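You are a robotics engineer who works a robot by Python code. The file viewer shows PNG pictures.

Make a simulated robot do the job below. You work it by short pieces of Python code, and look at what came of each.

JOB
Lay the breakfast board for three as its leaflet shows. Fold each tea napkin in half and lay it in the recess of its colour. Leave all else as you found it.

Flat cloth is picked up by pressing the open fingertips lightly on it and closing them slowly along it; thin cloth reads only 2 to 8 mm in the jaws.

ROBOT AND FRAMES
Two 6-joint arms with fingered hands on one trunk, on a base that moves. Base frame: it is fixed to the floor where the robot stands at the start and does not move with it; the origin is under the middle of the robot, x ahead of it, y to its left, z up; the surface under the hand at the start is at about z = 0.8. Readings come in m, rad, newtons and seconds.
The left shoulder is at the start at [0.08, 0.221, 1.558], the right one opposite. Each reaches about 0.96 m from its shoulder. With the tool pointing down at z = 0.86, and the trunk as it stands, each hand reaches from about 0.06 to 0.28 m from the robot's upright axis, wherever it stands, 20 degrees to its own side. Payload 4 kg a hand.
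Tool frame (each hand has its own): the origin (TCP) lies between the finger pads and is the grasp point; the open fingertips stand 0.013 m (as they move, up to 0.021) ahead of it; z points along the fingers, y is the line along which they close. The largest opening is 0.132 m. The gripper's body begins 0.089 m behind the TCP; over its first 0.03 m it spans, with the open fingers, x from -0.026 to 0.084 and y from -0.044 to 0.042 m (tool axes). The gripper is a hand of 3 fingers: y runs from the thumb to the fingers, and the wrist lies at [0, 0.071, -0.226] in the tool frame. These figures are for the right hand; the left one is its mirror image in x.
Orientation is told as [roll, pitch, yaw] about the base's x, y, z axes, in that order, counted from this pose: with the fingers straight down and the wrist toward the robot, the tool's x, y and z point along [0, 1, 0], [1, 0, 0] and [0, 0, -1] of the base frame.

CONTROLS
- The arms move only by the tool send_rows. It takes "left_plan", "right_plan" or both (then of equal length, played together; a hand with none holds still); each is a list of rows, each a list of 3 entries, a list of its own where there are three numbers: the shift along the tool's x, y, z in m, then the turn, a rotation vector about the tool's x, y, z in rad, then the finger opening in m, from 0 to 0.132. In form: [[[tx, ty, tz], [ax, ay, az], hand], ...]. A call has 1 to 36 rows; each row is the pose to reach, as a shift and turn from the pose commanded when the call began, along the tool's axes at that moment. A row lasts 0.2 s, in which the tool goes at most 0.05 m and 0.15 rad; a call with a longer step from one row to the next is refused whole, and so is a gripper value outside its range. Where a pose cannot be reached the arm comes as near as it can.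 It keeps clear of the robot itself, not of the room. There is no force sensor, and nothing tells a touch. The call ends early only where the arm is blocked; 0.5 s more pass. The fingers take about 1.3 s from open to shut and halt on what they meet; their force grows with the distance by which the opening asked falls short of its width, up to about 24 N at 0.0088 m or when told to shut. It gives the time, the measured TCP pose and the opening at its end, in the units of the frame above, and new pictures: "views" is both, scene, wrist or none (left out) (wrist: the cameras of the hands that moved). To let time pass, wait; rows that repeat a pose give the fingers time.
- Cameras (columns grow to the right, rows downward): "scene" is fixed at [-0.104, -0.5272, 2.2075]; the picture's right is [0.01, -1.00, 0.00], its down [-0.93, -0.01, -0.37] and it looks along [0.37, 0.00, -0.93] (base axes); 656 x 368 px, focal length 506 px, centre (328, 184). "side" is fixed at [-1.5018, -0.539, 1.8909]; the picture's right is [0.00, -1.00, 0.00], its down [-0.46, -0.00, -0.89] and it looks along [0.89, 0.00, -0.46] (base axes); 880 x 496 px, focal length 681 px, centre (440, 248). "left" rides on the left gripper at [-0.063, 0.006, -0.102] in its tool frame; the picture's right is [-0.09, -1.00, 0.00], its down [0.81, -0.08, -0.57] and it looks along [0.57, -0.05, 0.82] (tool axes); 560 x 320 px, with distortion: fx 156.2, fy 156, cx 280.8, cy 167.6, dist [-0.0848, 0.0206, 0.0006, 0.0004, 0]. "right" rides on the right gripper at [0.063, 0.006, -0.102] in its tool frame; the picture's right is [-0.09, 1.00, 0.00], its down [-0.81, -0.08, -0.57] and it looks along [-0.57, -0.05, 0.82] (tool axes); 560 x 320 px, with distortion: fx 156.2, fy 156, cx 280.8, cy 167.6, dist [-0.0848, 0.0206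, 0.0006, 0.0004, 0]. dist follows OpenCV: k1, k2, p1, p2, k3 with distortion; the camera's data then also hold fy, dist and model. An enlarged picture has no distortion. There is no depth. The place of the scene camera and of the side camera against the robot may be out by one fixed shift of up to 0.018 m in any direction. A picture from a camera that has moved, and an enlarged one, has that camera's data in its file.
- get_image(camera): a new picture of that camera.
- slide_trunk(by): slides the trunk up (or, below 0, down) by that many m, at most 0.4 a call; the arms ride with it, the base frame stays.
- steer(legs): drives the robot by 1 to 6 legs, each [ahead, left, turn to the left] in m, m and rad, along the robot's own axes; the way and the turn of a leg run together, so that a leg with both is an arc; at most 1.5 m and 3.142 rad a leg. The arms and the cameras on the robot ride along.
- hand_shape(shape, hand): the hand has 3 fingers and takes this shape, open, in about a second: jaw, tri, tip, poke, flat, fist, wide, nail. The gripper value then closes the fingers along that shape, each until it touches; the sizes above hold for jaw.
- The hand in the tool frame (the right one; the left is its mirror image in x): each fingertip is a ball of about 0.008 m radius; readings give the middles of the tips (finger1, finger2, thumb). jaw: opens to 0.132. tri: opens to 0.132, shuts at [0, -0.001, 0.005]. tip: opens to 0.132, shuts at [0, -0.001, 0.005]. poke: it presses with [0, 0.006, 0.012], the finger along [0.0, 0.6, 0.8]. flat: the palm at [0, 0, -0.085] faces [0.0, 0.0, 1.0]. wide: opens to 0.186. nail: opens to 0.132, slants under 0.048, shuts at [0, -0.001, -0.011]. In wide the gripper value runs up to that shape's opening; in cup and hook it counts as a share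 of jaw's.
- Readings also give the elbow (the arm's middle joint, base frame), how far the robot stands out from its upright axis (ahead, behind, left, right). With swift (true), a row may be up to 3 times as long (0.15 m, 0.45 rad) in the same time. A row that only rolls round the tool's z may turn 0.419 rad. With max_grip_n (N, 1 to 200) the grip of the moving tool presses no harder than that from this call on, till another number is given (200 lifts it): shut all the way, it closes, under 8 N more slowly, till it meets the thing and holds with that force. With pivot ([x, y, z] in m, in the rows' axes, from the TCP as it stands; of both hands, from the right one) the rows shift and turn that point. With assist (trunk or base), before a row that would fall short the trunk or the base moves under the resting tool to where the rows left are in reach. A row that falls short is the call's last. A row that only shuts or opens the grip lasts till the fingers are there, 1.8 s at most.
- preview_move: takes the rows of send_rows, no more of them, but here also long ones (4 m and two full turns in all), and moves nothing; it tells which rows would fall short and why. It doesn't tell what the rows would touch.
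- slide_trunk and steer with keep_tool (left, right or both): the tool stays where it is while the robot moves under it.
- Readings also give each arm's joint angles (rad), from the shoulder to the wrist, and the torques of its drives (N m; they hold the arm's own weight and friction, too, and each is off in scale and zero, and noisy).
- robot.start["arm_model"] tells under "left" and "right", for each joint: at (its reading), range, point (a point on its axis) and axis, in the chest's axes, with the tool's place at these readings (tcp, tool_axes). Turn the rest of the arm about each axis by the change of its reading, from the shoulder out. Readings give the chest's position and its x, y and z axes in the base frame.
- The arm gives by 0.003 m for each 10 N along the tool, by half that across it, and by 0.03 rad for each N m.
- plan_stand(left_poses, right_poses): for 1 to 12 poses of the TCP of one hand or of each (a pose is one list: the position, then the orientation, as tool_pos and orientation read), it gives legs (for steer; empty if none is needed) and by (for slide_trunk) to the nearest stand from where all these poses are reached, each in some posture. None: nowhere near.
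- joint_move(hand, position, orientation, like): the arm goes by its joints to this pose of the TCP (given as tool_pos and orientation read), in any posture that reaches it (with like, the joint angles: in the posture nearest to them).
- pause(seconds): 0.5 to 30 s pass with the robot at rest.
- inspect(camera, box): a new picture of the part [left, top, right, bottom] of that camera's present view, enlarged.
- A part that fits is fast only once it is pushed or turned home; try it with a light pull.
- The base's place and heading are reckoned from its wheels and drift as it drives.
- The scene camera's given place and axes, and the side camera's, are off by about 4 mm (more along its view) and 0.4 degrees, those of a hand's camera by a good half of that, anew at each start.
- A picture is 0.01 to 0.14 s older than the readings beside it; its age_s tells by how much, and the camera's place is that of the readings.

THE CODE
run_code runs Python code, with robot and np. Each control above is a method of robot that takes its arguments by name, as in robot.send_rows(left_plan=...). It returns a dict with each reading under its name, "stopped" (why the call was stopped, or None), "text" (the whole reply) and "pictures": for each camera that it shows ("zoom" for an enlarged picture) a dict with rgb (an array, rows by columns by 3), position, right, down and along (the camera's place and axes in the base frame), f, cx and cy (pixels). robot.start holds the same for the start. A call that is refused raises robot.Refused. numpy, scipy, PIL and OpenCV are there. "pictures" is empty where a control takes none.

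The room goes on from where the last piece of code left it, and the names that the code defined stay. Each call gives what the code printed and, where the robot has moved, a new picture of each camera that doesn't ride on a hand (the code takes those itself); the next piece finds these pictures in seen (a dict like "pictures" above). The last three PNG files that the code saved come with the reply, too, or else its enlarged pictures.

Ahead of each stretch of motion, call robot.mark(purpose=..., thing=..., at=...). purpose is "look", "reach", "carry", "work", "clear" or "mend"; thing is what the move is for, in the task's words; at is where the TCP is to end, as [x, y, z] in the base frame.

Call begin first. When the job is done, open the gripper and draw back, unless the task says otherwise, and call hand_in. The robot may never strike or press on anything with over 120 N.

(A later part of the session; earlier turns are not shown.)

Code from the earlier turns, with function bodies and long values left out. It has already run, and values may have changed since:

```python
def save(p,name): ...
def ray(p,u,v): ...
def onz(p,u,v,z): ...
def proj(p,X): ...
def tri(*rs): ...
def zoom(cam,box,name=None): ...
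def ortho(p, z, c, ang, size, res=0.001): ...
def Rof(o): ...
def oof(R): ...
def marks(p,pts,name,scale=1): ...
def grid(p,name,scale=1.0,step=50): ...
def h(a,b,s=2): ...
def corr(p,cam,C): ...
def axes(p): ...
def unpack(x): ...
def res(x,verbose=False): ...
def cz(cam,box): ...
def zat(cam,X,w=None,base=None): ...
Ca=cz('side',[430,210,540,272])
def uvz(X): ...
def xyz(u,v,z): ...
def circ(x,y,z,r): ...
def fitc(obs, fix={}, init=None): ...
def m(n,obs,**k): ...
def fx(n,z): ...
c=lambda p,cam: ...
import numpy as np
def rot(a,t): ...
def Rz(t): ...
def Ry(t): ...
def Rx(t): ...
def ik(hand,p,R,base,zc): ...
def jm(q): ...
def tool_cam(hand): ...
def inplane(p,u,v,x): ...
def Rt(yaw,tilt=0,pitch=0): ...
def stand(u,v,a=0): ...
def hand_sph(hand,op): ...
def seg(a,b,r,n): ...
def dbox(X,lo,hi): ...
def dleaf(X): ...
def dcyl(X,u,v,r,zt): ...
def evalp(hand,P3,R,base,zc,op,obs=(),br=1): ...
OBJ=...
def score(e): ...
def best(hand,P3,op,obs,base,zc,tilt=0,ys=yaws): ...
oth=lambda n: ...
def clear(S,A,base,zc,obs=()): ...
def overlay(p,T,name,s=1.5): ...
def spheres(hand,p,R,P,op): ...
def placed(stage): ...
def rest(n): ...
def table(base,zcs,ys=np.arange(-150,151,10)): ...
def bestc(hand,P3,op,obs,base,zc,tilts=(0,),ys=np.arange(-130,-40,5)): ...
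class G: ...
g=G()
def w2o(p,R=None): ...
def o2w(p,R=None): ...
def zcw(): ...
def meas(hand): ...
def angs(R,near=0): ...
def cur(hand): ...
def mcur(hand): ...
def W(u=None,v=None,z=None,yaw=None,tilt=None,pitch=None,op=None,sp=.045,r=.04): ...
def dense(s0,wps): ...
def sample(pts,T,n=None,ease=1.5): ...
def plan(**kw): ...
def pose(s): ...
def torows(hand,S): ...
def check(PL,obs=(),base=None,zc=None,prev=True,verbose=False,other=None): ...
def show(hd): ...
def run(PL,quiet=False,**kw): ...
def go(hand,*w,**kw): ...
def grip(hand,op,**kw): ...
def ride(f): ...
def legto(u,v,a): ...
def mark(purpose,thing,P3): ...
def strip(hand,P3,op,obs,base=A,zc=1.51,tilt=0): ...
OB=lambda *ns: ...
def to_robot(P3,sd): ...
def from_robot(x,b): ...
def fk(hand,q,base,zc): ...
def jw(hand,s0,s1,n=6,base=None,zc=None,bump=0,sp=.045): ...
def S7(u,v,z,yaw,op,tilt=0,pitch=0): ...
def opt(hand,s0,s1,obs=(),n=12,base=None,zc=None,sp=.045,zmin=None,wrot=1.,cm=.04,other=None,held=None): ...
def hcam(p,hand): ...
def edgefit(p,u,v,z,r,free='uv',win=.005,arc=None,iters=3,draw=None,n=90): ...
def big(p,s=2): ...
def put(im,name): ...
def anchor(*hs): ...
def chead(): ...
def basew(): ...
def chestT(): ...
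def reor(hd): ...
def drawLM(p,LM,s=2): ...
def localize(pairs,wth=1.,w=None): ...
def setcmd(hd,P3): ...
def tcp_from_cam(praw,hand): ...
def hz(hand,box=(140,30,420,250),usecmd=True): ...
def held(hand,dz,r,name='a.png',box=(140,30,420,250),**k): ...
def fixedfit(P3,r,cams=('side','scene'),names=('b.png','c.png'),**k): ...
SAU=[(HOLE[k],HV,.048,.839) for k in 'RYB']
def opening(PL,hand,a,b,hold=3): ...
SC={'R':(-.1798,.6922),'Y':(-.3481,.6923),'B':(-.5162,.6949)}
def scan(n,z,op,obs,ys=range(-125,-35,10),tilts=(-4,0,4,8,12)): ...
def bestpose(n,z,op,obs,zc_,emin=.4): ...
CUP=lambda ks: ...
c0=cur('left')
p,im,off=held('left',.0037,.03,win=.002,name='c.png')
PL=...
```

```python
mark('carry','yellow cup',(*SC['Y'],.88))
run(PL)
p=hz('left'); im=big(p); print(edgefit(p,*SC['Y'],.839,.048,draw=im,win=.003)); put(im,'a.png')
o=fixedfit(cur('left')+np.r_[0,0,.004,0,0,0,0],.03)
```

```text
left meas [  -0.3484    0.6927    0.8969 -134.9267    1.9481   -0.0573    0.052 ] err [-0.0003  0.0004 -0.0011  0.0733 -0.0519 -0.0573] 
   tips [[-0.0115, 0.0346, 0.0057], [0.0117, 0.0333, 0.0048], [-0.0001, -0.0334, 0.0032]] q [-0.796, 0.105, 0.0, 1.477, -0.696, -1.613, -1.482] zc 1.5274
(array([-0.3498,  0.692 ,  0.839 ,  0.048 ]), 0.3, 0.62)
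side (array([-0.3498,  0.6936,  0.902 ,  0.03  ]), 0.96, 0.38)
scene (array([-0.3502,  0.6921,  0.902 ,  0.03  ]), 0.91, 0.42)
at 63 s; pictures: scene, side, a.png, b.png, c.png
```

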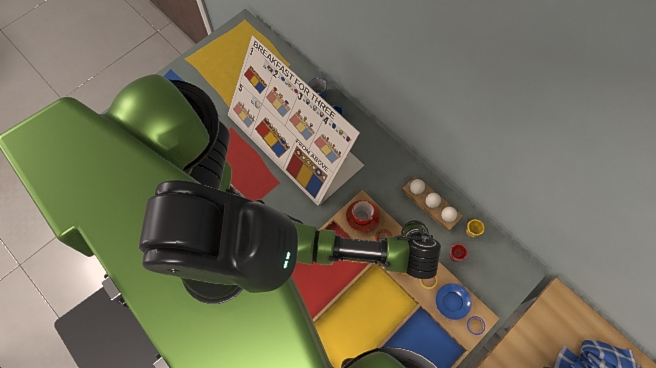

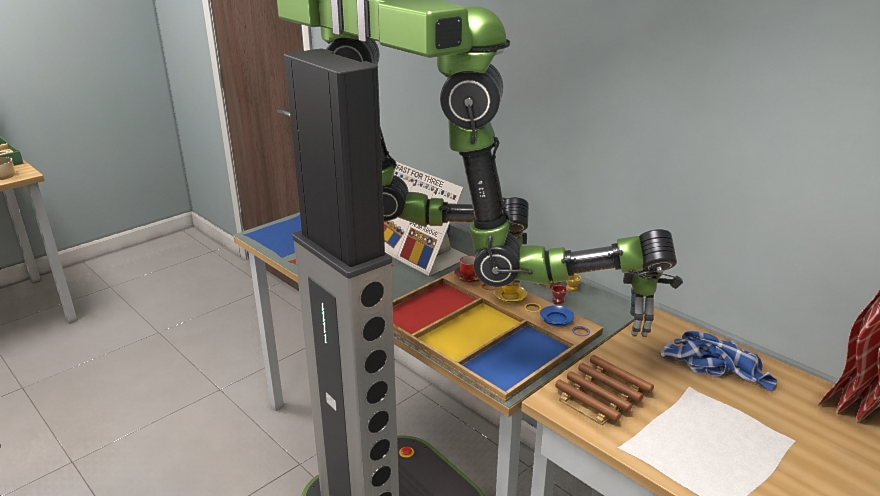

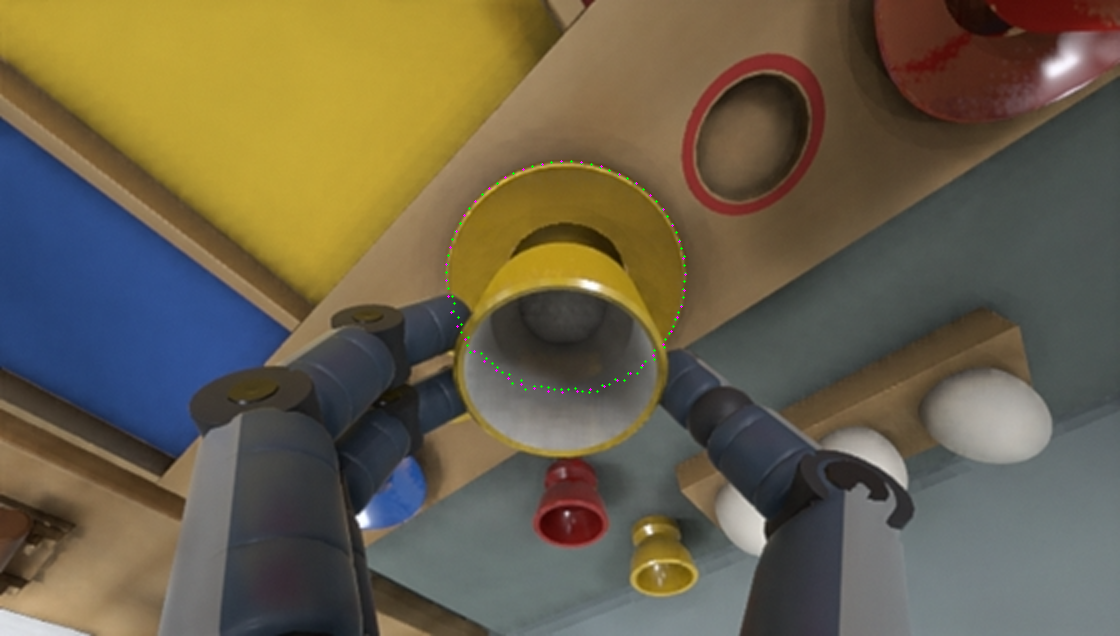

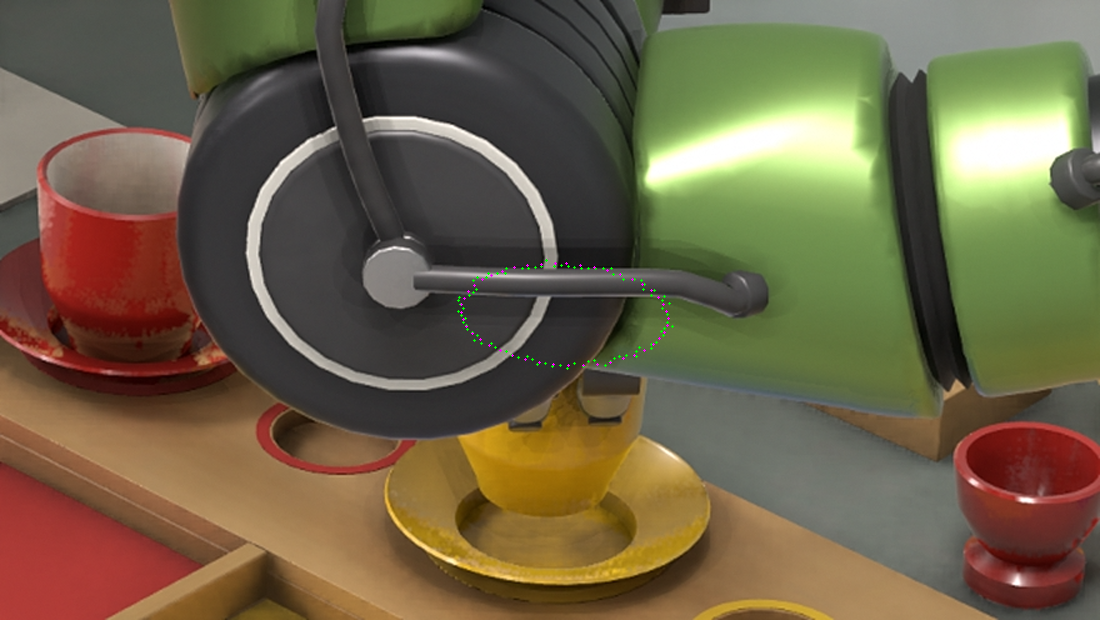

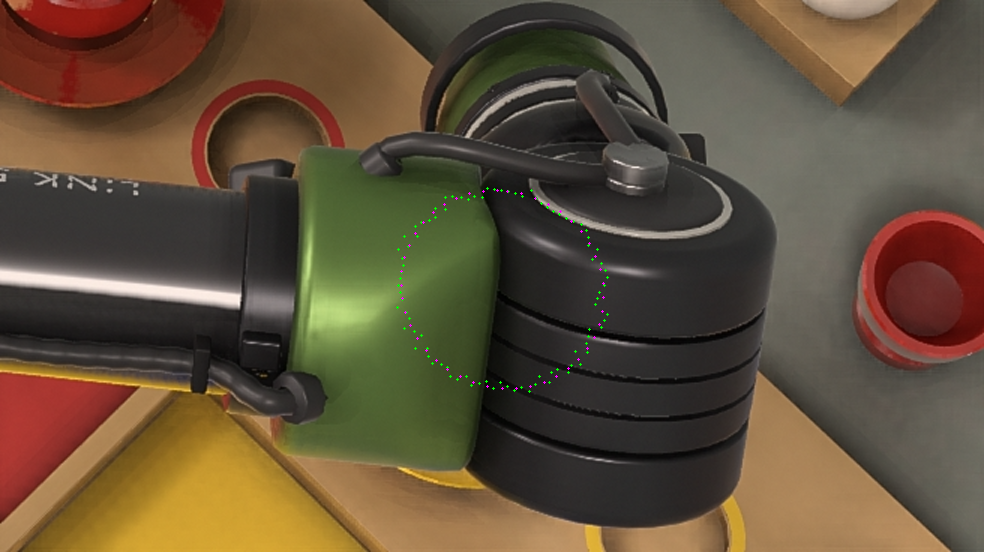

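```python
go('left',W(*SC['Y'],.8795,sp=.008))
o_,d_=ray(Ca,205/1.5,270/1.5); o_=uvz(o_); d_=uvz(d_); print('strut pt',o_+d_*(.0195-o_[0])/d_[0])
zc=zcw(); print(bestpose('cB',.855,.074,OB('eB'),zc),bestpose('eB',.843,.064,[],zc))
PL=plan(left=[W(z=.93,op=.076,sp=.03,r=.025),W(-.22,.80,.935,-115,r=.08),W(-.12,.888,.92,-96,1,r=.06),W(.05,.895,.912,-88,1,r=.06),W(*OBJ['cB'][:2],.905,-87,1,sp=.04,r=.012),W(z=.892,sp=.015)])
PL['left'][:,6]=.076
check(PL,SAU+CUP('RY')+OB('cB','eB','g1','g2'),verbose=True)
```

```text
left meas [  -0.3472    0.6912    0.8793 -135.0394    1.9481   -0.1147    0.052 ] err [ 0.0009 -0.0011 -0.0002 -0.0394 -0.0519 -0.1147] 
   tips [[-0.0115, 0.0346, 0.0057], [0.0117, 0.0333, 0.0048], [-0.0001, -0.0334, 0.0032]] q [-0.796, 0.112, 0.0, 1.417, -0.695, -1.573, -1.447] zc 1.5274
strut pt [0.0195 0.7933 0.8744]
(-90, 0, 25, 24, 23, np.float64(0.41)) (-60, 1, 23, 23, 1000, np.float64(0.47))
1 [  -0.348    0.692    0.889 -135.       2.       0.       0.076] [-0.79  0.1   1.45 -0.7  -1.59 -1.48] {'wall': 238, 'leaf': 231, 'table': 170, 'col': 44, 'obj': 8}
2 [  -0.347    0.693    0.914 -134.87     2.       0.       0.076] [-0.78  0.1   1.54 -0.7  -1.65 -1.53] {'wall': 238, 'leaf': 235, 'table': 186, 'col': 43, 'obj': 20}
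3 [  -0.324    0.712    0.931 -131.289    2.       0.       0.076] [-0.71  0.1   1.58 -0.7  -1.68 -1.56] {'wall': 217, 'leaf': 213, 'table': 189, 'col': 49, 'obj': 31}
4 [  -0.292    0.74     0.932 -126.183    2.       0.       0.076] [-0.61  0.11  1.57 -0.7  -1.68 -1.57] {'wall': 187, 'leaf': 180, 'table': 190, 'col': 59, 'obj': 32}
5 [  -0.259    0.767    0.933 -121.022    1.983    0.       0.076] [-0.52  0.13  1.55 -0.7  -1.67 -1.58] {'wall': 158, 'leaf': 149, 'table': 191, 'col': 72, 'obj': 49}
6 [  -0.226    0.795    0.933 -115.63     1.89     0.       0.076] [-0.42  0.17  1.5  -0.7  -1.66 -1.57] {'wall': 129, 'leaf': 118, 'table': 194, 'col': 85, 'obj': 68}
7 [  -0.194    0.823    0.93  -109.963    1.707    0.       0.076] [-0.33  0.22  1.42 -0.7  -1.65 -1.55] {'wall': 99, 'leaf': 89, 'table': 199, 'col': 97, 'obj': 57}
8 [  -0.162    0.851    0.926 -104.004    1.421    0.       0.076] [-0.25  0.29  1.32 -0.7  -1.64 -1.51] {'wall': 70, 'leaf': 64, 'table': 205, 'col': 113, 'obj': 44}
9 [ -0.127   0.874   0.922 -98.619   1.161   0.      0.076] [-0.17  0.35  1.22 -0.7  -1.62 -1.48] {'wall': 45, 'leaf': 43, 'table': 203, 'col': 130, 'obj': 50}
10 [ -0.086   0.887   0.919 -94.738   1.023   0.      0.076] [-0.08  0.38  1.16 -0.7  -1.59 -1.48] {'wall': 31, 'leaf': 27, 'table': 200, 'col': 141, 'obj': 79}
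11 [ -0.044   0.891   0.916 -92.412   1.      0.      0.076] [-0.    0.39  1.15 -0.7  -1.56 -1.5 ] {'wall': 27, 'leaf': 26, 'table': 198, 'col': 147, 'obj': 102}
12 [ -0.001   0.893   0.914 -90.422   1.      0.      0.076] [ 0.08  0.4   1.13 -0.7  -1.52 -1.53] {'wall': 26, 'leaf': 29, 'table': 196, 'col': 154, 'obj': 70}
13 [  0.04    0.894   0.913 -88.89    1.      0.      0.076] [ 0.16  0.41  1.1  -0.7  -1.48 -1.56] {'wall': 25, 'leaf': 31, 'table': 194, 'col': 161, 'obj': 54}
14 [  0.08    0.894   0.911 -87.968   1.      0.      0.076] [ 0.23  0.43  1.06 -0.7  -1.43 -1.6 ] {'wall': 25, 'leaf': 32, 'table': 192, 'col': 169, 'obj': 51}
15 [  0.118   0.893   0.909 -87.581   1.      0.      0.076] [ 0.3   0.46  1.02 -0.7  -1.37 -1.63] {'wall': 25, 'leaf': 32, 'table': 191, 'col': 178, 'obj': 38}
16 [  0.156   0.892   0.907 -87.348   1.      0.      0.076] [ 0.37  0.49  0.96 -0.7  -1.31 -1.67] {'wall': 26, 'leaf': 32, 'table': 189, 'col': 188, 'obj': 32}
17 [  0.194   0.891   0.906 -87.115   1.      0.      0.076] [ 0.44  0.54  0.87 -0.7  -1.25 -1.69] {'wall': 27, 'leaf': 32, 'table': 187, 'col': 200, 'obj': 30}
18 [  0.213   0.891   0.897 -87.      1.      0.      0.076] [ 0.47  0.58  0.78 -0.71 -1.19 -1.68] {'wall': 28, 'leaf': 36, 'table': 178, 'col': 209, 'obj': 25}
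19 [  0.213   0.891   0.892 -87.      1.      0.      0.076] [ 0.47  0.59  0.75 -0.71 -1.17 -1.66] {'wall': 28, 'leaf': 39, 'table': 174, 'col': 210, 'obj': 21}
left 19 rows {'wall': (25, 14), 'leaf': (26, 11), 'table': (170, 1), 'col': (43, 2), 'obj': (8, 1)} jm [1.08 1.25 0.72 2.15 0.32 1.31] |q6|min 1.17 dq 0.10
arm-arm 179 mm row 2
preview: every row is in reach
at 64 s; pictures: scene, side
```

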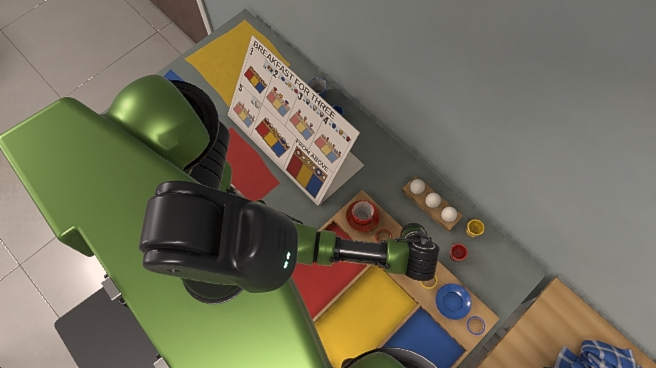

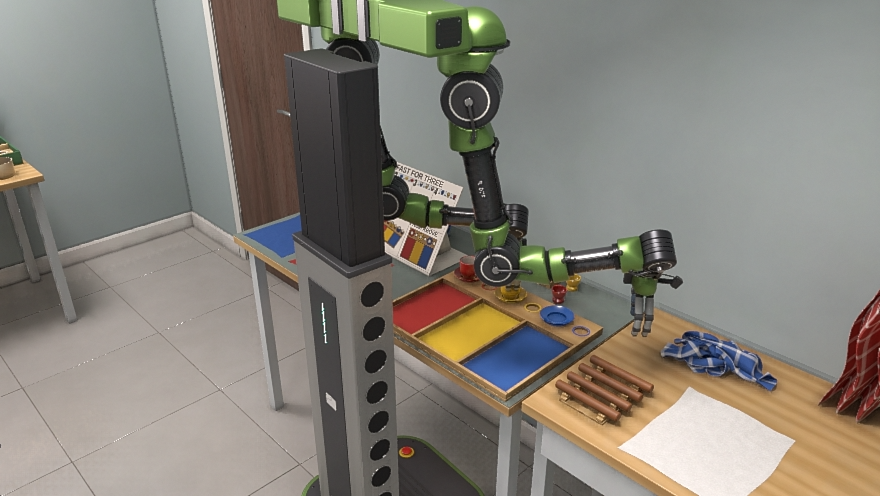

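```python
mark('clear','yellow cup',(*SC['Y'],.92))
grip('left',.076,quiet=True)
mark('reach','blue cup',(*OBJ['cB'][:2],.855))
run(PL)
p=hz('left',(60,0,500,250)); im=big(p)
print('eB',edgefit(p,*OBJ['eB'][:2],.8425,.0237,draw=im,win=.004),'cB',edgefit(p,*OBJ['cB'][:2],.8587,.03,draw=im,win=.003)); put(im,'a.png')
o=fixedfit((*SC['Y'],.883),.03,cams=('scene',),win=.002)
grid(zat('side',xyz(0.1,.8,1.05),170),'c.png',1.3)
PL=plan(left=[W(.2125,.892,.855,-88,.5,op=.075,sp=.014)]); check(PL,OB('eB'))
```

```text
left meas [  0.2134   0.8899   0.892  -87.2467   1.3178  -0.0573   0.0755] err [ 0.0004 -0.0011  0.     -0.2467  0.3178 -0.0573] 
   tips [[-0.0123, 0.0465, 0.0051], [0.0121, 0.0457, 0.0051], [-0.0003, -0.0465, 0.004]] q [0.469, 0.565, 0.0, 0.785, -0.71, -1.169, -1.672] zc 1.5265
eB (array([0.1129, 0.8765, 0.8425, 0.0237]), 0.44, 0.89) cB (array([0.2124, 0.8903, 0.8587, 0.03  ]), 1.09, 0.39)
scene (array([-0.3475,  0.6903,  0.883 ,  0.03  ]), 1.28, 0.4)
left 5 rows {'wall': (26, 5), 'leaf': (24, 5), 'table': (137, 5), 'col': (208, 1), 'obj': (22, 5)} jm [1.4  1.48 0.43 2.08 0.84 1.34] |q6|min 1.03 dq 0.10
arm-arm 317 mm row 1
preview: every row is in reach
at 70 s; pictures: scene, side, a.png, b.png, c.png
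```

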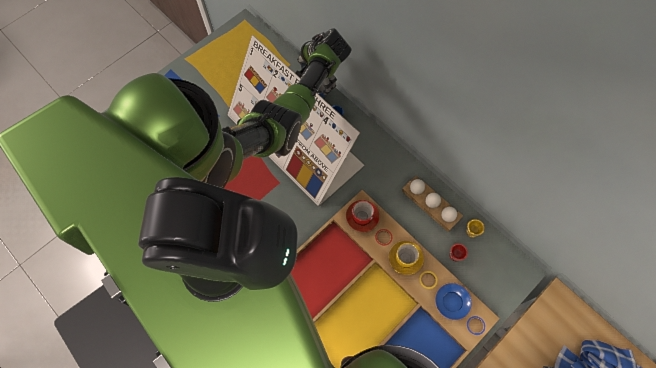

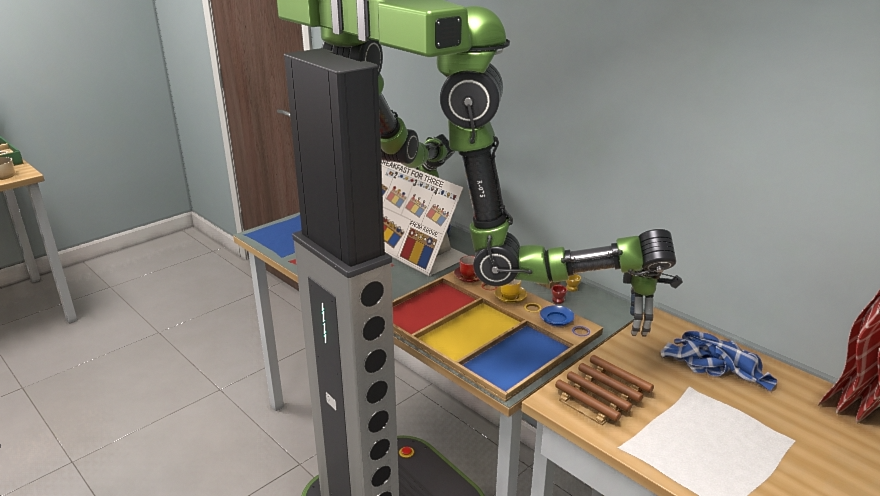

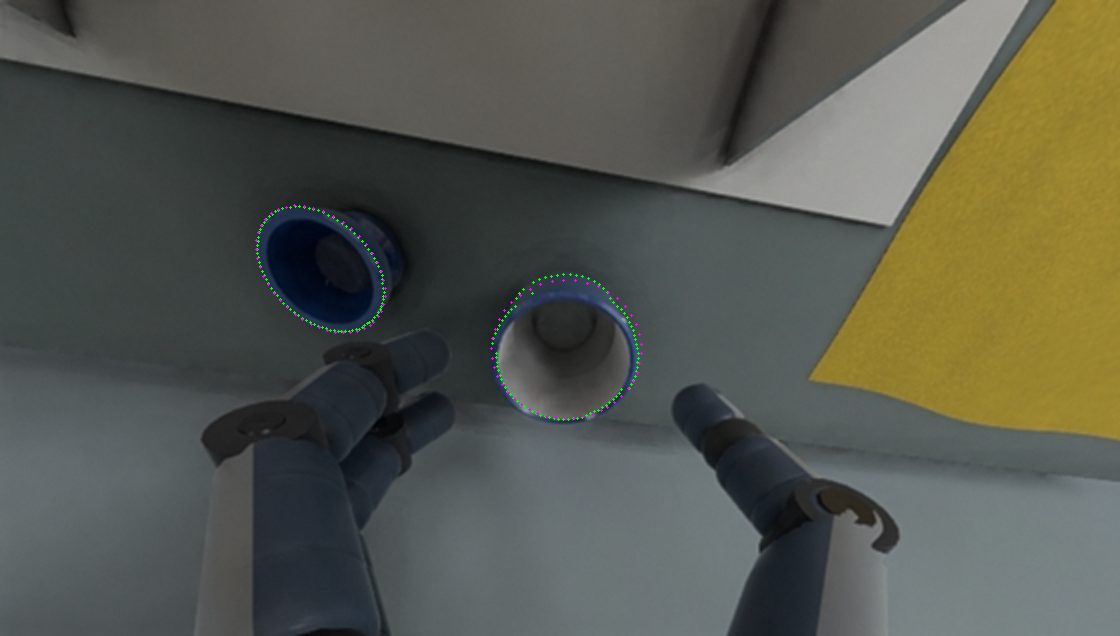

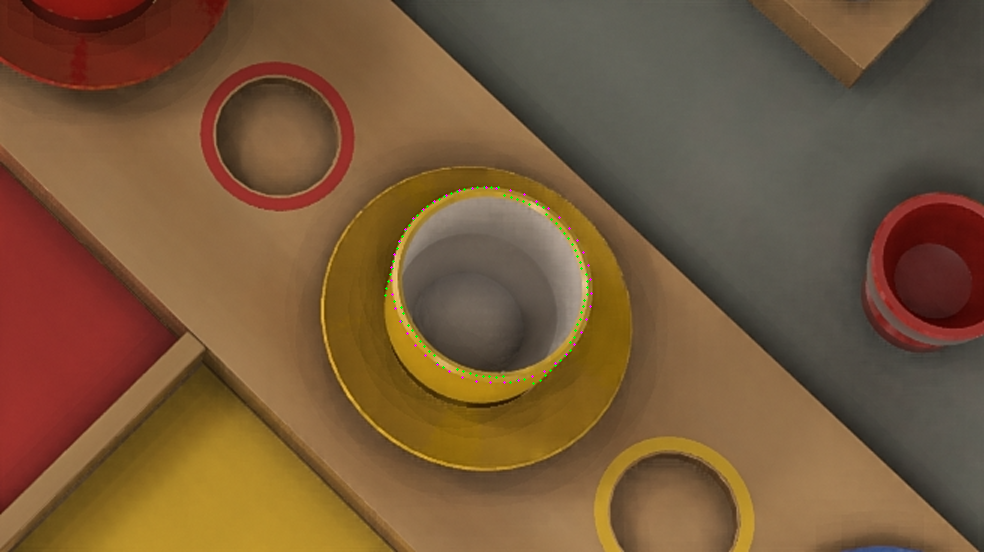

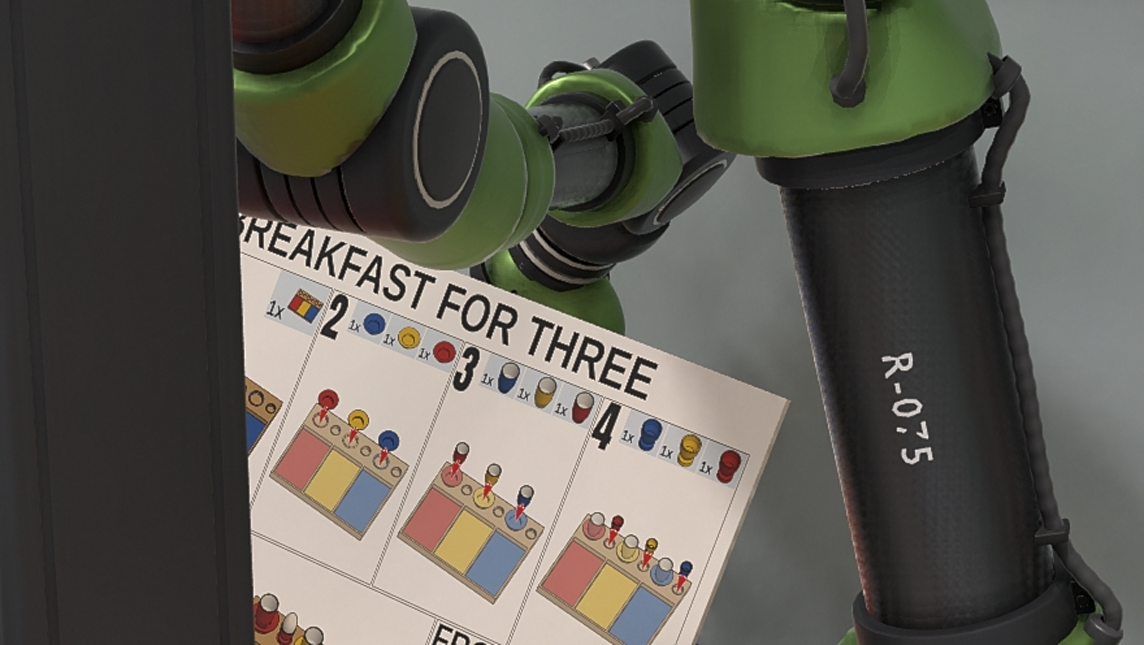

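```python
run(PL)
grip('left',.045,max_grip_n=8)
assert .048<g.st['left_opening']<.063
grid(hz('left'),'a.png',2)
PL=plan(left=[W(z=.918,sp=.02,r=.02),W(.05,.896,.92,-90,sp=.038,r=.06),W(-.12,.888,.93,-98,sp=.042,r=.06),W(-.28,.80,.955,-130,r=.1),W(-.44,.745,.95,-160,r=.05),W(SC['B'][0]+.005,SC['B'][1]+.005,.93,-170,sp=.035,r=.02),W(*SC['B'],.898,sp=.016)])
check(PL,SAU+CUP('RY')+OB('eB','g1','g2','g3','eR'),verbose=True)
```

```text
left meas [  0.2119   0.891    0.8533 -87.6491   0.3438   0.       0.0755] err [-0.0006 -0.001  -0.0017  0.3509 -0.1562 -0.    ] 
   tips [[-0.0123, 0.0465, 0.0051], [0.0121, 0.0457, 0.0051], [-0.0003, -0.0465, 0.004]] q [0.466, 0.698, 0.0, 0.426, -0.792, -1.011, -1.508] zc 1.5265
left meas [  0.212    0.891    0.8531 -87.6491   0.3438   0.       0.0525] err [-0.0005 -0.001  -0.0019  0.3509 -0.1562 -0.    ] 
   tips [[-0.0117, 0.0343, 0.0058], [0.0123, 0.035, 0.005], [0.0, -0.0337, 0.004]] q [0.466, 0.698, 0.0, 0.424, -0.794, -1.009, -1.506] zc 1.5265
1 [  0.212   0.892   0.862 -88.      0.5     0.      0.045] [ 0.46  0.65  0.54 -0.76 -1.06 -1.57] {'wall': 26, 'leaf': 25, 'table': 143, 'col': 221, 'obj': 38}
2 [  0.212   0.892   0.88  -88.      0.5     0.      0.045] [ 0.46  0.6   0.69 -0.73 -1.14 -1.65] {'wall': 26, 'leaf': 33, 'table': 161, 'col': 212, 'obj': 45}
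3 [  0.212   0.892   0.899 -88.      0.5     0.      0.045] [ 0.46  0.56  0.81 -0.7  -1.2  -1.71] {'wall': 26, 'leaf': 36, 'table': 181, 'col': 206, 'obj': 57}
4 [  0.196   0.892   0.918 -88.202   0.5     0.      0.045] [ 0.44  0.52  0.94 -0.69 -1.28 -1.75] {'wall': 25, 'leaf': 27, 'table': 200, 'col': 196, 'obj': 64}
5 [  0.159   0.893   0.919 -88.662   0.5     0.      0.045] [ 0.37  0.48  1.01 -0.69 -1.34 -1.72] {'wall': 24, 'leaf': 28, 'table': 200, 'col': 185, 'obj': 59}
6 [  0.121   0.894   0.919 -89.123   0.5     0.      0.045] [ 0.3   0.45  1.07 -0.69 -1.39 -1.69] {'wall': 23, 'leaf': 28, 'table': 201, 'col': 175, 'obj': 60}
7 [  0.083   0.895   0.92  -89.691   0.5     0.      0.045] [ 0.24  0.42  1.11 -0.69 -1.44 -1.65] {'wall': 23, 'leaf': 28, 'table': 201, 'col': 167, 'obj': 60}
8 [  0.044   0.895   0.921 -90.69    0.5     0.      0.045] [ 0.16  0.4   1.14 -0.7  -1.49 -1.62] {'wall': 23, 'leaf': 28, 'table': 202, 'col': 159, 'obj': 64}
9 [  0.004   0.894   0.923 -92.186   0.5     0.      0.045] [ 0.09  0.39  1.17 -0.7  -1.53 -1.59] {'wall': 24, 'leaf': 26, 'table': 204, 'col': 152, 'obj': 83}
10 [ -0.037   0.892   0.925 -94.096   0.5     0.      0.045] [ 0.01  0.38  1.19 -0.7  -1.57 -1.56] {'wall': 26, 'leaf': 23, 'table': 207, 'col': 146, 'obj': 114}
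11 [ -0.078   0.889   0.928 -96.231   0.5     0.      0.045] [-0.07  0.38  1.2  -0.7  -1.6  -1.53] {'wall': 28, 'leaf': 22, 'table': 209, 'col': 140, 'obj': 104}
12 [  -0.12     0.881    0.931 -100.109    0.5      0.       0.045] [-0.16  0.36  1.23 -0.7  -1.63 -1.53] {'wall': 37, 'leaf': 37, 'table': 213, 'col': 132, 'obj': 72}
13 [  -0.16     0.866    0.936 -106.138    0.5      0.       0.045] [-0.24  0.32  1.3  -0.7  -1.64 -1.57] {'wall': 53, 'leaf': 62, 'table': 211, 'col': 120, 'obj': 56}
14 [  -0.199    0.845    0.942 -113.738    0.5      0.       0.045] [-0.33  0.28  1.38 -0.7  -1.64 -1.63] {'wall': 76, 'leaf': 90, 'table': 206, 'col': 107, 'obj': 60}
15 [  -0.238    0.824    0.948 -121.471    0.5      0.       0.045] [-0.42  0.25  1.44 -0.7  -1.63 -1.68] {'wall': 99, 'leaf': 121, 'table': 204, 'col': 96, 'obj': 66}
16 [  -0.278    0.805    0.951 -129.27     0.5      0.       0.045] [-0.51  0.24  1.47 -0.69 -1.61 -1.72] {'wall': 121, 'leaf': 154, 'table': 203, 'col': 88, 'obj': 75}
17 [  -0.318    0.788    0.953 -137.113    0.5      0.       0.045] [-0.6   0.24  1.47 -0.69 -1.58 -1.76] {'wall': 141, 'leaf': 189, 'table': 203, 'col': 81, 'obj': 64}
18 [  -0.36     0.773    0.953 -144.972    0.5      0.       0.045] [-0.68  0.26  1.44 -0.68 -1.54 -1.8 ] {'wall': 160, 'leaf': 225, 'table': 205, 'col': 77, 'obj': 57}
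19 [  -0.402    0.758    0.951 -152.779    0.5      0.       0.045] [-0.76  0.29  1.4  -0.67 -1.49 -1.84] {'wall': 171, 'leaf': 261, 'table': 209, 'col': 74, 'obj': 61}
20 [  -0.439    0.742    0.948 -159.393    0.5      0.       0.045] [-0.82  0.32  1.34 -0.66 -1.44 -1.86] {'wall': 185, 'leaf': 274, 'table': 212, 'col': 72, 'obj': 76}
21 [  -0.471    0.725    0.941 -164.368    0.5      0.       0.045] [-0.88  0.35  1.28 -0.66 -1.4  -1.86] {'wall': 202, 'leaf': 282, 'table': 215, 'col': 69, 'obj': 86}
22 [  -0.499    0.707    0.933 -168.31     0.5      0.       0.045] [-0.94  0.38  1.21 -0.66 -1.36 -1.85] {'wall': 219, 'leaf': 292, 'table': 215, 'col': 67, 'obj': 77}
23 [  -0.513    0.698    0.917 -169.973    0.5      0.       0.045] [-0.97  0.4   1.13 -0.67 -1.32 -1.81] {'wall': 228, 'leaf': 297, 'table': 199, 'col': 67, 'obj': 62}
24 [  -0.515    0.696    0.903 -170.       0.5      0.       0.045] [-0.97  0.41  1.07 -0.68 -1.28 -1.77] {'wall': 230, 'leaf': 299, 'table': 185, 'col': 67, 'obj': 48}
25 [  -0.516    0.695    0.898 -170.       0.5      0.       0.045] [-0.98  0.42  1.05 -0.68 -1.27 -1.76] {'wall': 231, 'leaf': 300, 'table': 180, 'col': 68, 'obj': 42}
left 25 rows {'wall': (23, 7), 'leaf': (22, 11), 'table': (143, 1), 'col': (67, 23), 'obj': (38, 1)} jm [0.89 1.39 0.51 2.1  0.37 1.14] |q6|min 1.06 dq 0.15
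arm-arm 114 mm row 25
preview: every row is in reach
at 74 s; pictures: scene, side, a.png
```

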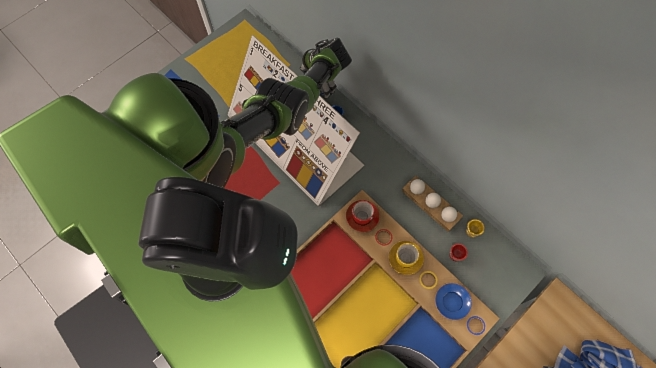

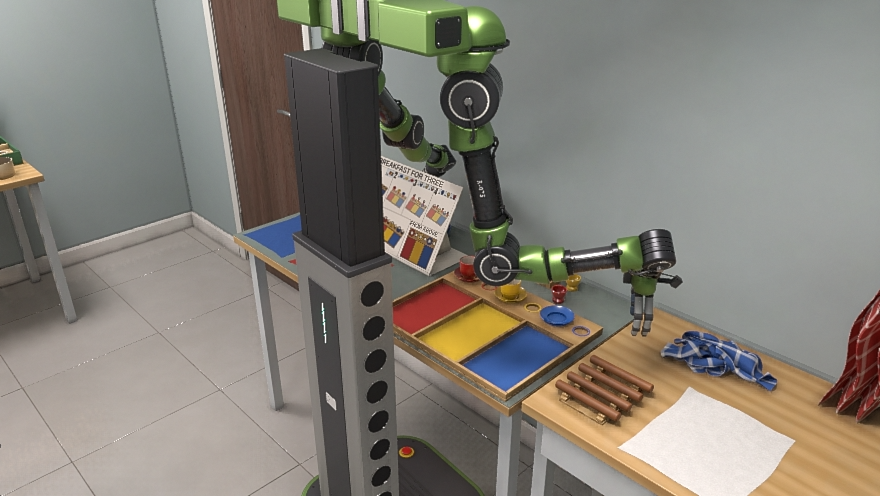

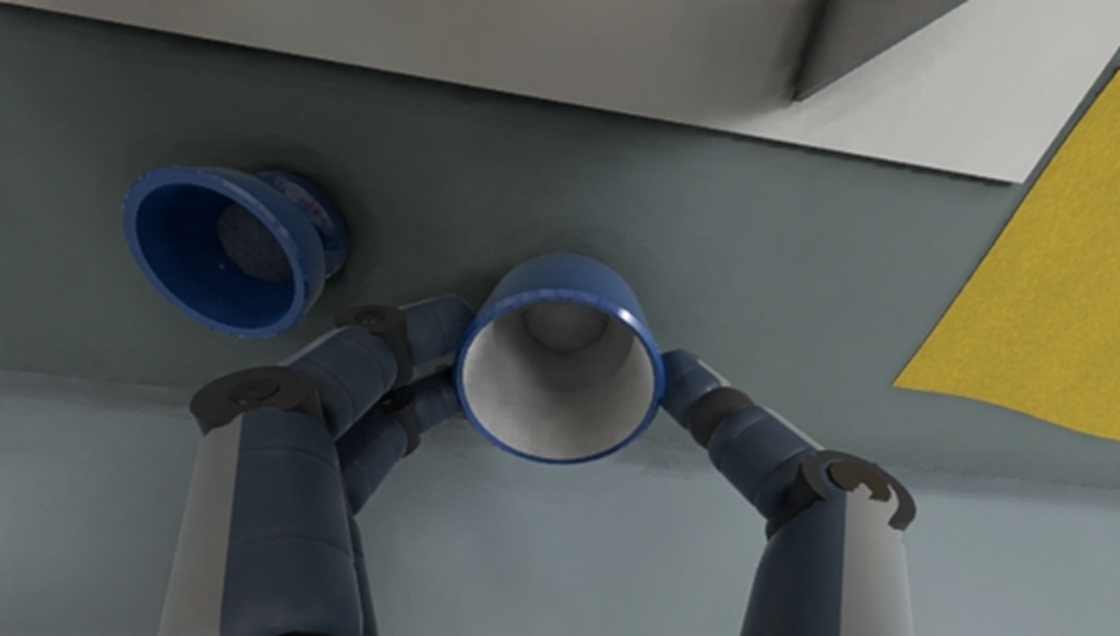

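```python
mark('carry','blue cup',(*SC['B'],.878))
run(PL)
p=hz('left'); im=big(p); print(edgefit(p,*SC['B'],.839,.048,draw=im,win=.003)); put(im,'a.png')
o=fixedfit(cur('left')+np.r_[0,0,.005,0,0,0,0],.03)
```

```text
left meas [  -0.517     0.6947    0.899  -169.8223    0.5157    0.0573    0.0524] err [-0.0008 -0.0002  0.001   0.1777  0.0157  0.0573] 
   tips [[-0.0117, 0.0343, 0.0058], [0.0123, 0.035, 0.005], [0.0, -0.0337, 0.004]] q [-0.979, 0.421, 0.0, 1.044, -0.689, -1.271, -1.751] zc 1.5268
(array([-0.5164,  0.6945,  0.839 ,  0.048 ]), 0.48, 0.58)
side (array([-0.5143,  0.6948,  0.903 ,  0.03  ]), 0.45, 0.59)
scene (array([-0.5159,  0.6939,  0.903 ,  0.03  ]), 1.07, 0.37)
at 80 s; pictures: scene, side, a.png, b.png, c.png
```

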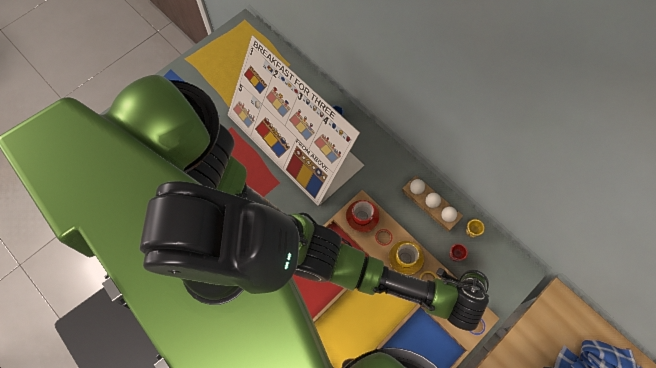

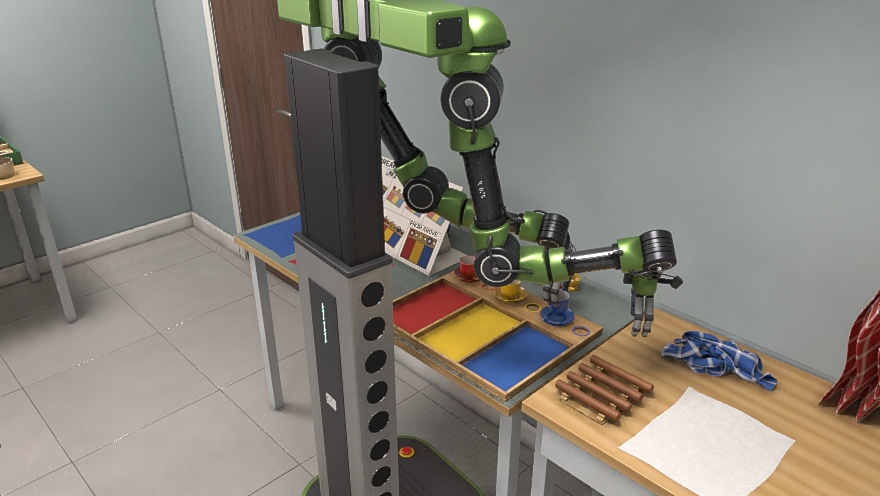

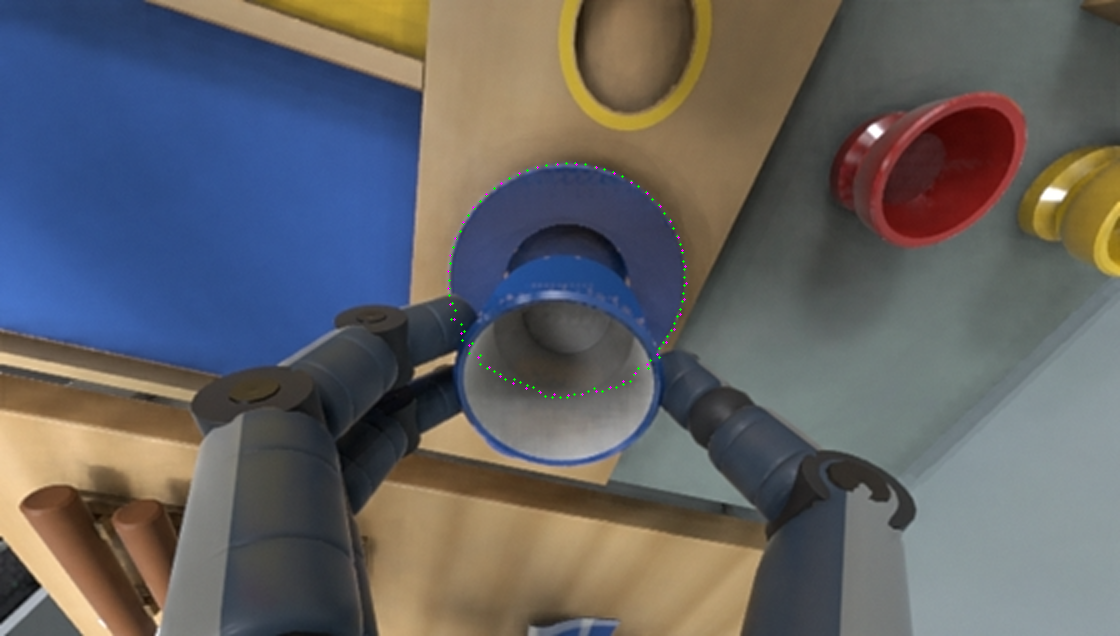

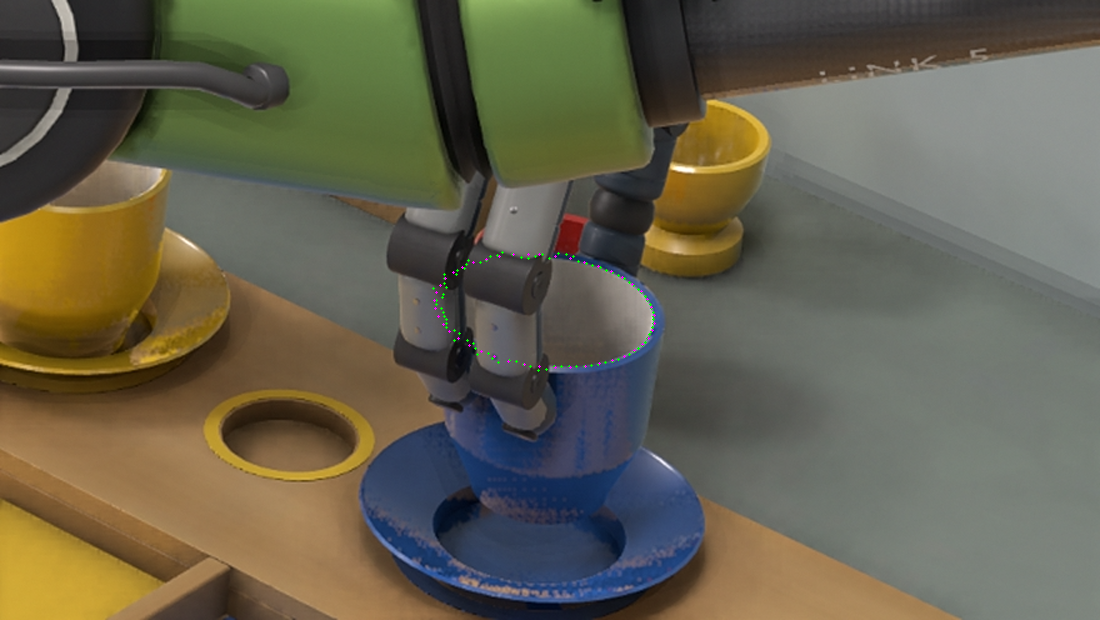

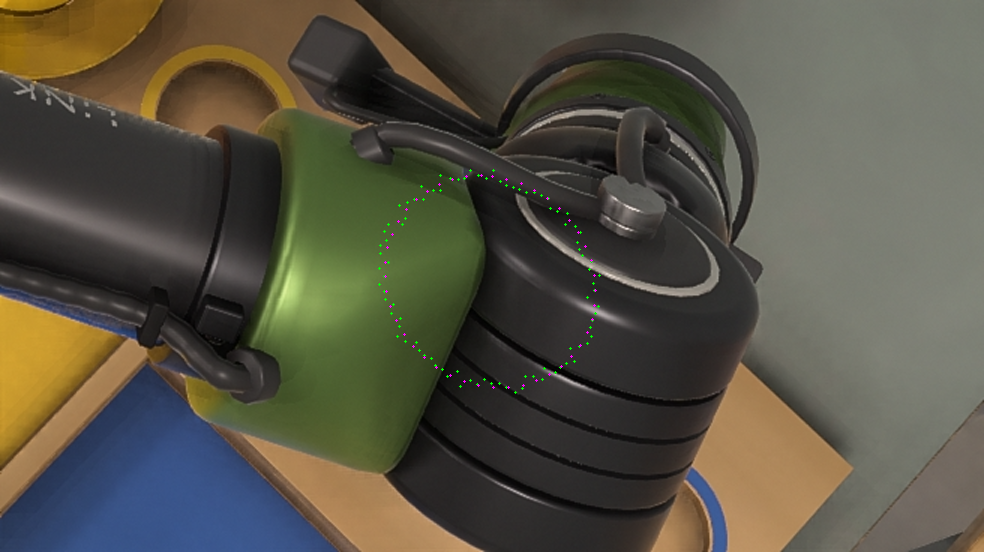

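```python
go('left',W(SC['B'][0]+.0007,SC['B'][1],.8772,sp=.008))
PL=plan(left=[W(z=.925,op=.076,sp=.03,r=.025),W(-.43,.755,.935,-155,r=.06),W(-.28,.81,.93,-125,r=.1),W(-.12,.886,.91,-92,.5,r=.06),W(.03,.888,.895,-75,.5,r=.06),W(*OBJ['eB'][:2],.888,-63,.5,sp=.035,r=.008),W(z=.878,sp=.015)])
opening(PL,'left',.076,.064,3)
check(PL,SAU+CUP('RYB')+OB('eB','g1','g2','g3','eR'),verbose=True)
```

```text
left meas [  -0.5159    0.6952    0.8777 -169.8222    0.4011    0.0573    0.0524] err [-0.0004  0.0003  0.0005  0.1778 -0.0989  0.0573] 
   tips [[-0.0117, 0.0343, 0.0058], [0.0123, 0.035, 0.005], [0.0, -0.0337, 0.004]] q [-0.977, 0.44, 0.0, 0.948, -0.705, -1.211, -1.702] zc 1.5269
1 [  -0.516    0.695    0.886 -170.       0.5      0.       0.076] [-0.97  0.42  1.01 -0.69 -1.24 -1.74] {'wall': 223, 'leaf': 302, 'table': 168, 'col': 68, 'obj': 8}
2 [  -0.514    0.696    0.911 -169.816    0.5      0.       0.076] [-0.97  0.4   1.12 -0.68 -1.3  -1.8 ] {'wall': 222, 'leaf': 300, 'table': 193, 'col': 66, 'obj': 17}
3 [  -0.489    0.713    0.928 -165.37     0.5      0.       0.076] [-0.91  0.37  1.21 -0.67 -1.37 -1.82] {'wall': 205, 'leaf': 291, 'table': 210, 'col': 68, 'obj': 29}
4 [  -0.453    0.738    0.932 -159.024    0.5      0.       0.075] [-0.84  0.34  1.26 -0.67 -1.41 -1.8 ] {'wall': 183, 'leaf': 279, 'table': 213, 'col': 73, 'obj': 33}
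5 [  -0.415    0.758    0.934 -151.881    0.5      0.       0.074] [-0.77  0.32  1.3  -0.68 -1.46 -1.77] {'wall': 165, 'leaf': 270, 'table': 210, 'col': 77, 'obj': 54}
6 [  -0.376    0.775    0.933 -144.194    0.5      0.       0.073] [-0.69  0.29  1.34 -0.69 -1.5  -1.73] {'wall': 151, 'leaf': 240, 'table': 207, 'col': 80, 'obj': 43}
7 [  -0.337    0.789    0.932 -136.479    0.5      0.       0.072] [-0.62  0.28  1.36 -0.69 -1.54 -1.69] {'wall': 140, 'leaf': 207, 'table': 204, 'col': 84, 'obj': 41}
8 [  -0.299    0.804    0.93  -128.765    0.5      0.       0.071] [-0.54  0.27  1.36 -0.7  -1.58 -1.64] {'wall': 122, 'leaf': 175, 'table': 203, 'col': 90, 'obj': 53}
9 [  -0.261    0.82     0.927 -121.051    0.5      0.       0.069] [-0.46  0.28  1.34 -0.7  -1.6  -1.6 ] {'wall': 103, 'leaf': 144, 'table': 203, 'col': 97, 'obj': 45}
10 [  -0.224    0.837    0.923 -113.337    0.5      0.       0.068] [-0.37  0.29  1.3  -0.7  -1.62 -1.55] {'wall': 84, 'leaf': 115, 'table': 204, 'col': 106, 'obj': 46}
11 [  -0.186    0.855    0.918 -105.623    0.5      0.       0.067] [-0.29  0.33  1.24 -0.7  -1.63 -1.49] {'wall': 64, 'leaf': 88, 'table': 200, 'col': 117, 'obj': 36}
12 [ -0.147   0.871   0.913 -97.958   0.5     0.      0.066] [-0.2   0.37  1.17 -0.69 -1.64 -1.43] {'wall': 47, 'leaf': 64, 'table': 195, 'col': 130, 'obj': 35}
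13 [ -0.106   0.882   0.909 -91.125   0.5     0.      0.065] [-0.12  0.4   1.1  -0.69 -1.63 -1.38] {'wall': 35, 'leaf': 42, 'table': 190, 'col': 142, 'obj': 61}
14 [ -0.063   0.887   0.904 -85.516   0.5     0.      0.064] [-0.03  0.42  1.06 -0.68 -1.63 -1.36] {'wall': 31, 'leaf': 31, 'table': 186, 'col': 151, 'obj': 99}
15 [ -0.02    0.887   0.9   -80.626   0.5     0.      0.064] [ 0.05  0.43  1.03 -0.68 -1.61 -1.34] {'wall': 31, 'leaf': 33, 'table': 182, 'col': 159, 'obj': 77}
16 [  0.021   0.886   0.896 -75.795   0.5     0.      0.064] [ 0.13  0.45  0.98 -0.68 -1.6  -1.32] {'wall': 28, 'leaf': 36, 'table': 178, 'col': 168, 'obj': 45}
17 [  0.057   0.883   0.893 -71.003   0.5     0.      0.064] [ 0.2   0.48  0.94 -0.68 -1.59 -1.3 ] {'wall': 26, 'leaf': 36, 'table': 175, 'col': 176, 'obj': 33}
18 [  0.091   0.878   0.89  -66.219   0.5     0.      0.064] [ 0.26  0.5   0.89 -0.68 -1.58 -1.27] {'wall': 26, 'leaf': 35, 'table': 172, 'col': 184, 'obj': 30}
19 [  0.113   0.874   0.883 -63.      0.5     0.      0.064] [ 0.3   0.53  0.82 -0.67 -1.56 -1.23] {'wall': 26, 'leaf': 35, 'table': 165, 'col': 192, 'obj': 27}
20 [  0.113   0.874   0.878 -63.      0.5     0.      0.064] [ 0.3   0.54  0.79 -0.67 -1.54 -1.22] {'wall': 26, 'leaf': 33, 'table': 160, 'col': 194, 'obj': 23}
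left 20 rows {'wall': (26, 19), 'leaf': (31, 14), 'table': (160, 20), 'col': (66, 2), 'obj': (8, 1)} jm [0.9  1.42 0.76 2.16 0.37 1.18] |q6|min 1.24 dq 0.10
arm-arm 117 mm row 2
preview: every row is in reach
at 81 s; pictures: scene, side
```

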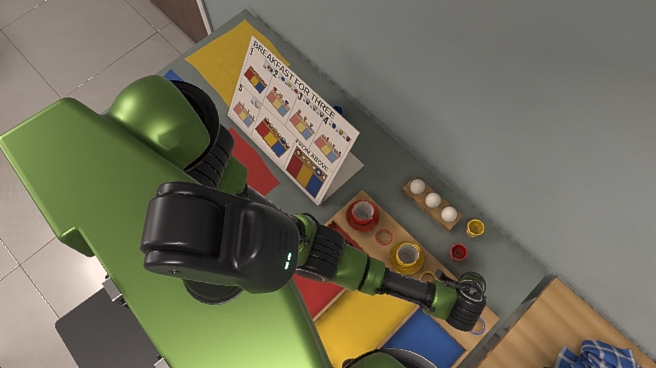

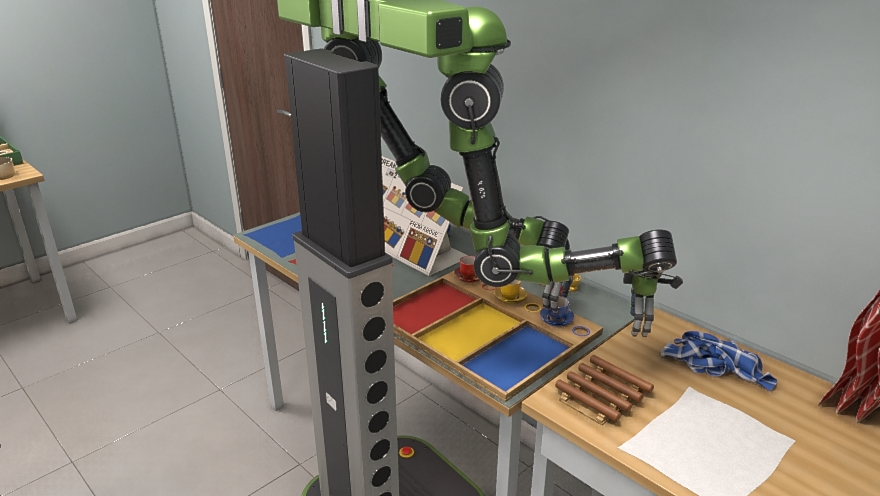

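```python
mark('clear','blue cup',(*SC['B'],.92))
grip('left',.076,quiet=True)
mark('reach','blue egg cup',(*OBJ['eB'][:2],.843))
run(PL)
p=hz('left'); im=big(p)
print('eB',edgefit(p,*OBJ['eB'][:2],.8425,.0237,draw=im,win=.003),edgefit(p,*OBJ['eB'][:2],.8425,.0237,'uvz',win=.003)); put(im,'a.png')
grid(zat('scene',xyz(-.38,.72,.85),220),'b.png',2)
```

```text
left meas [  0.1132   0.8744   0.878  -62.9557   0.573    0.1146   0.0638] err [0.0002 0.0004 0.     0.0443 0.073  0.1146] 
   tips [[-0.0119, 0.0394, 0.0058], [0.0114, 0.0403, 0.0053], [0.0, -0.0398, 0.0036]] q [0.3, 0.529, 0.0, 0.806, -0.674, -1.539, -1.216] zc 1.5263
eB (array([0.1116, 0.8763, 0.8425, 0.0237]), 0.53, 0.6) (array([0.1121, 0.8773, 0.8393, 0.0237]), 0.11, 0.98)
at 87 s; pictures: scene, side, a.png, b.png
```

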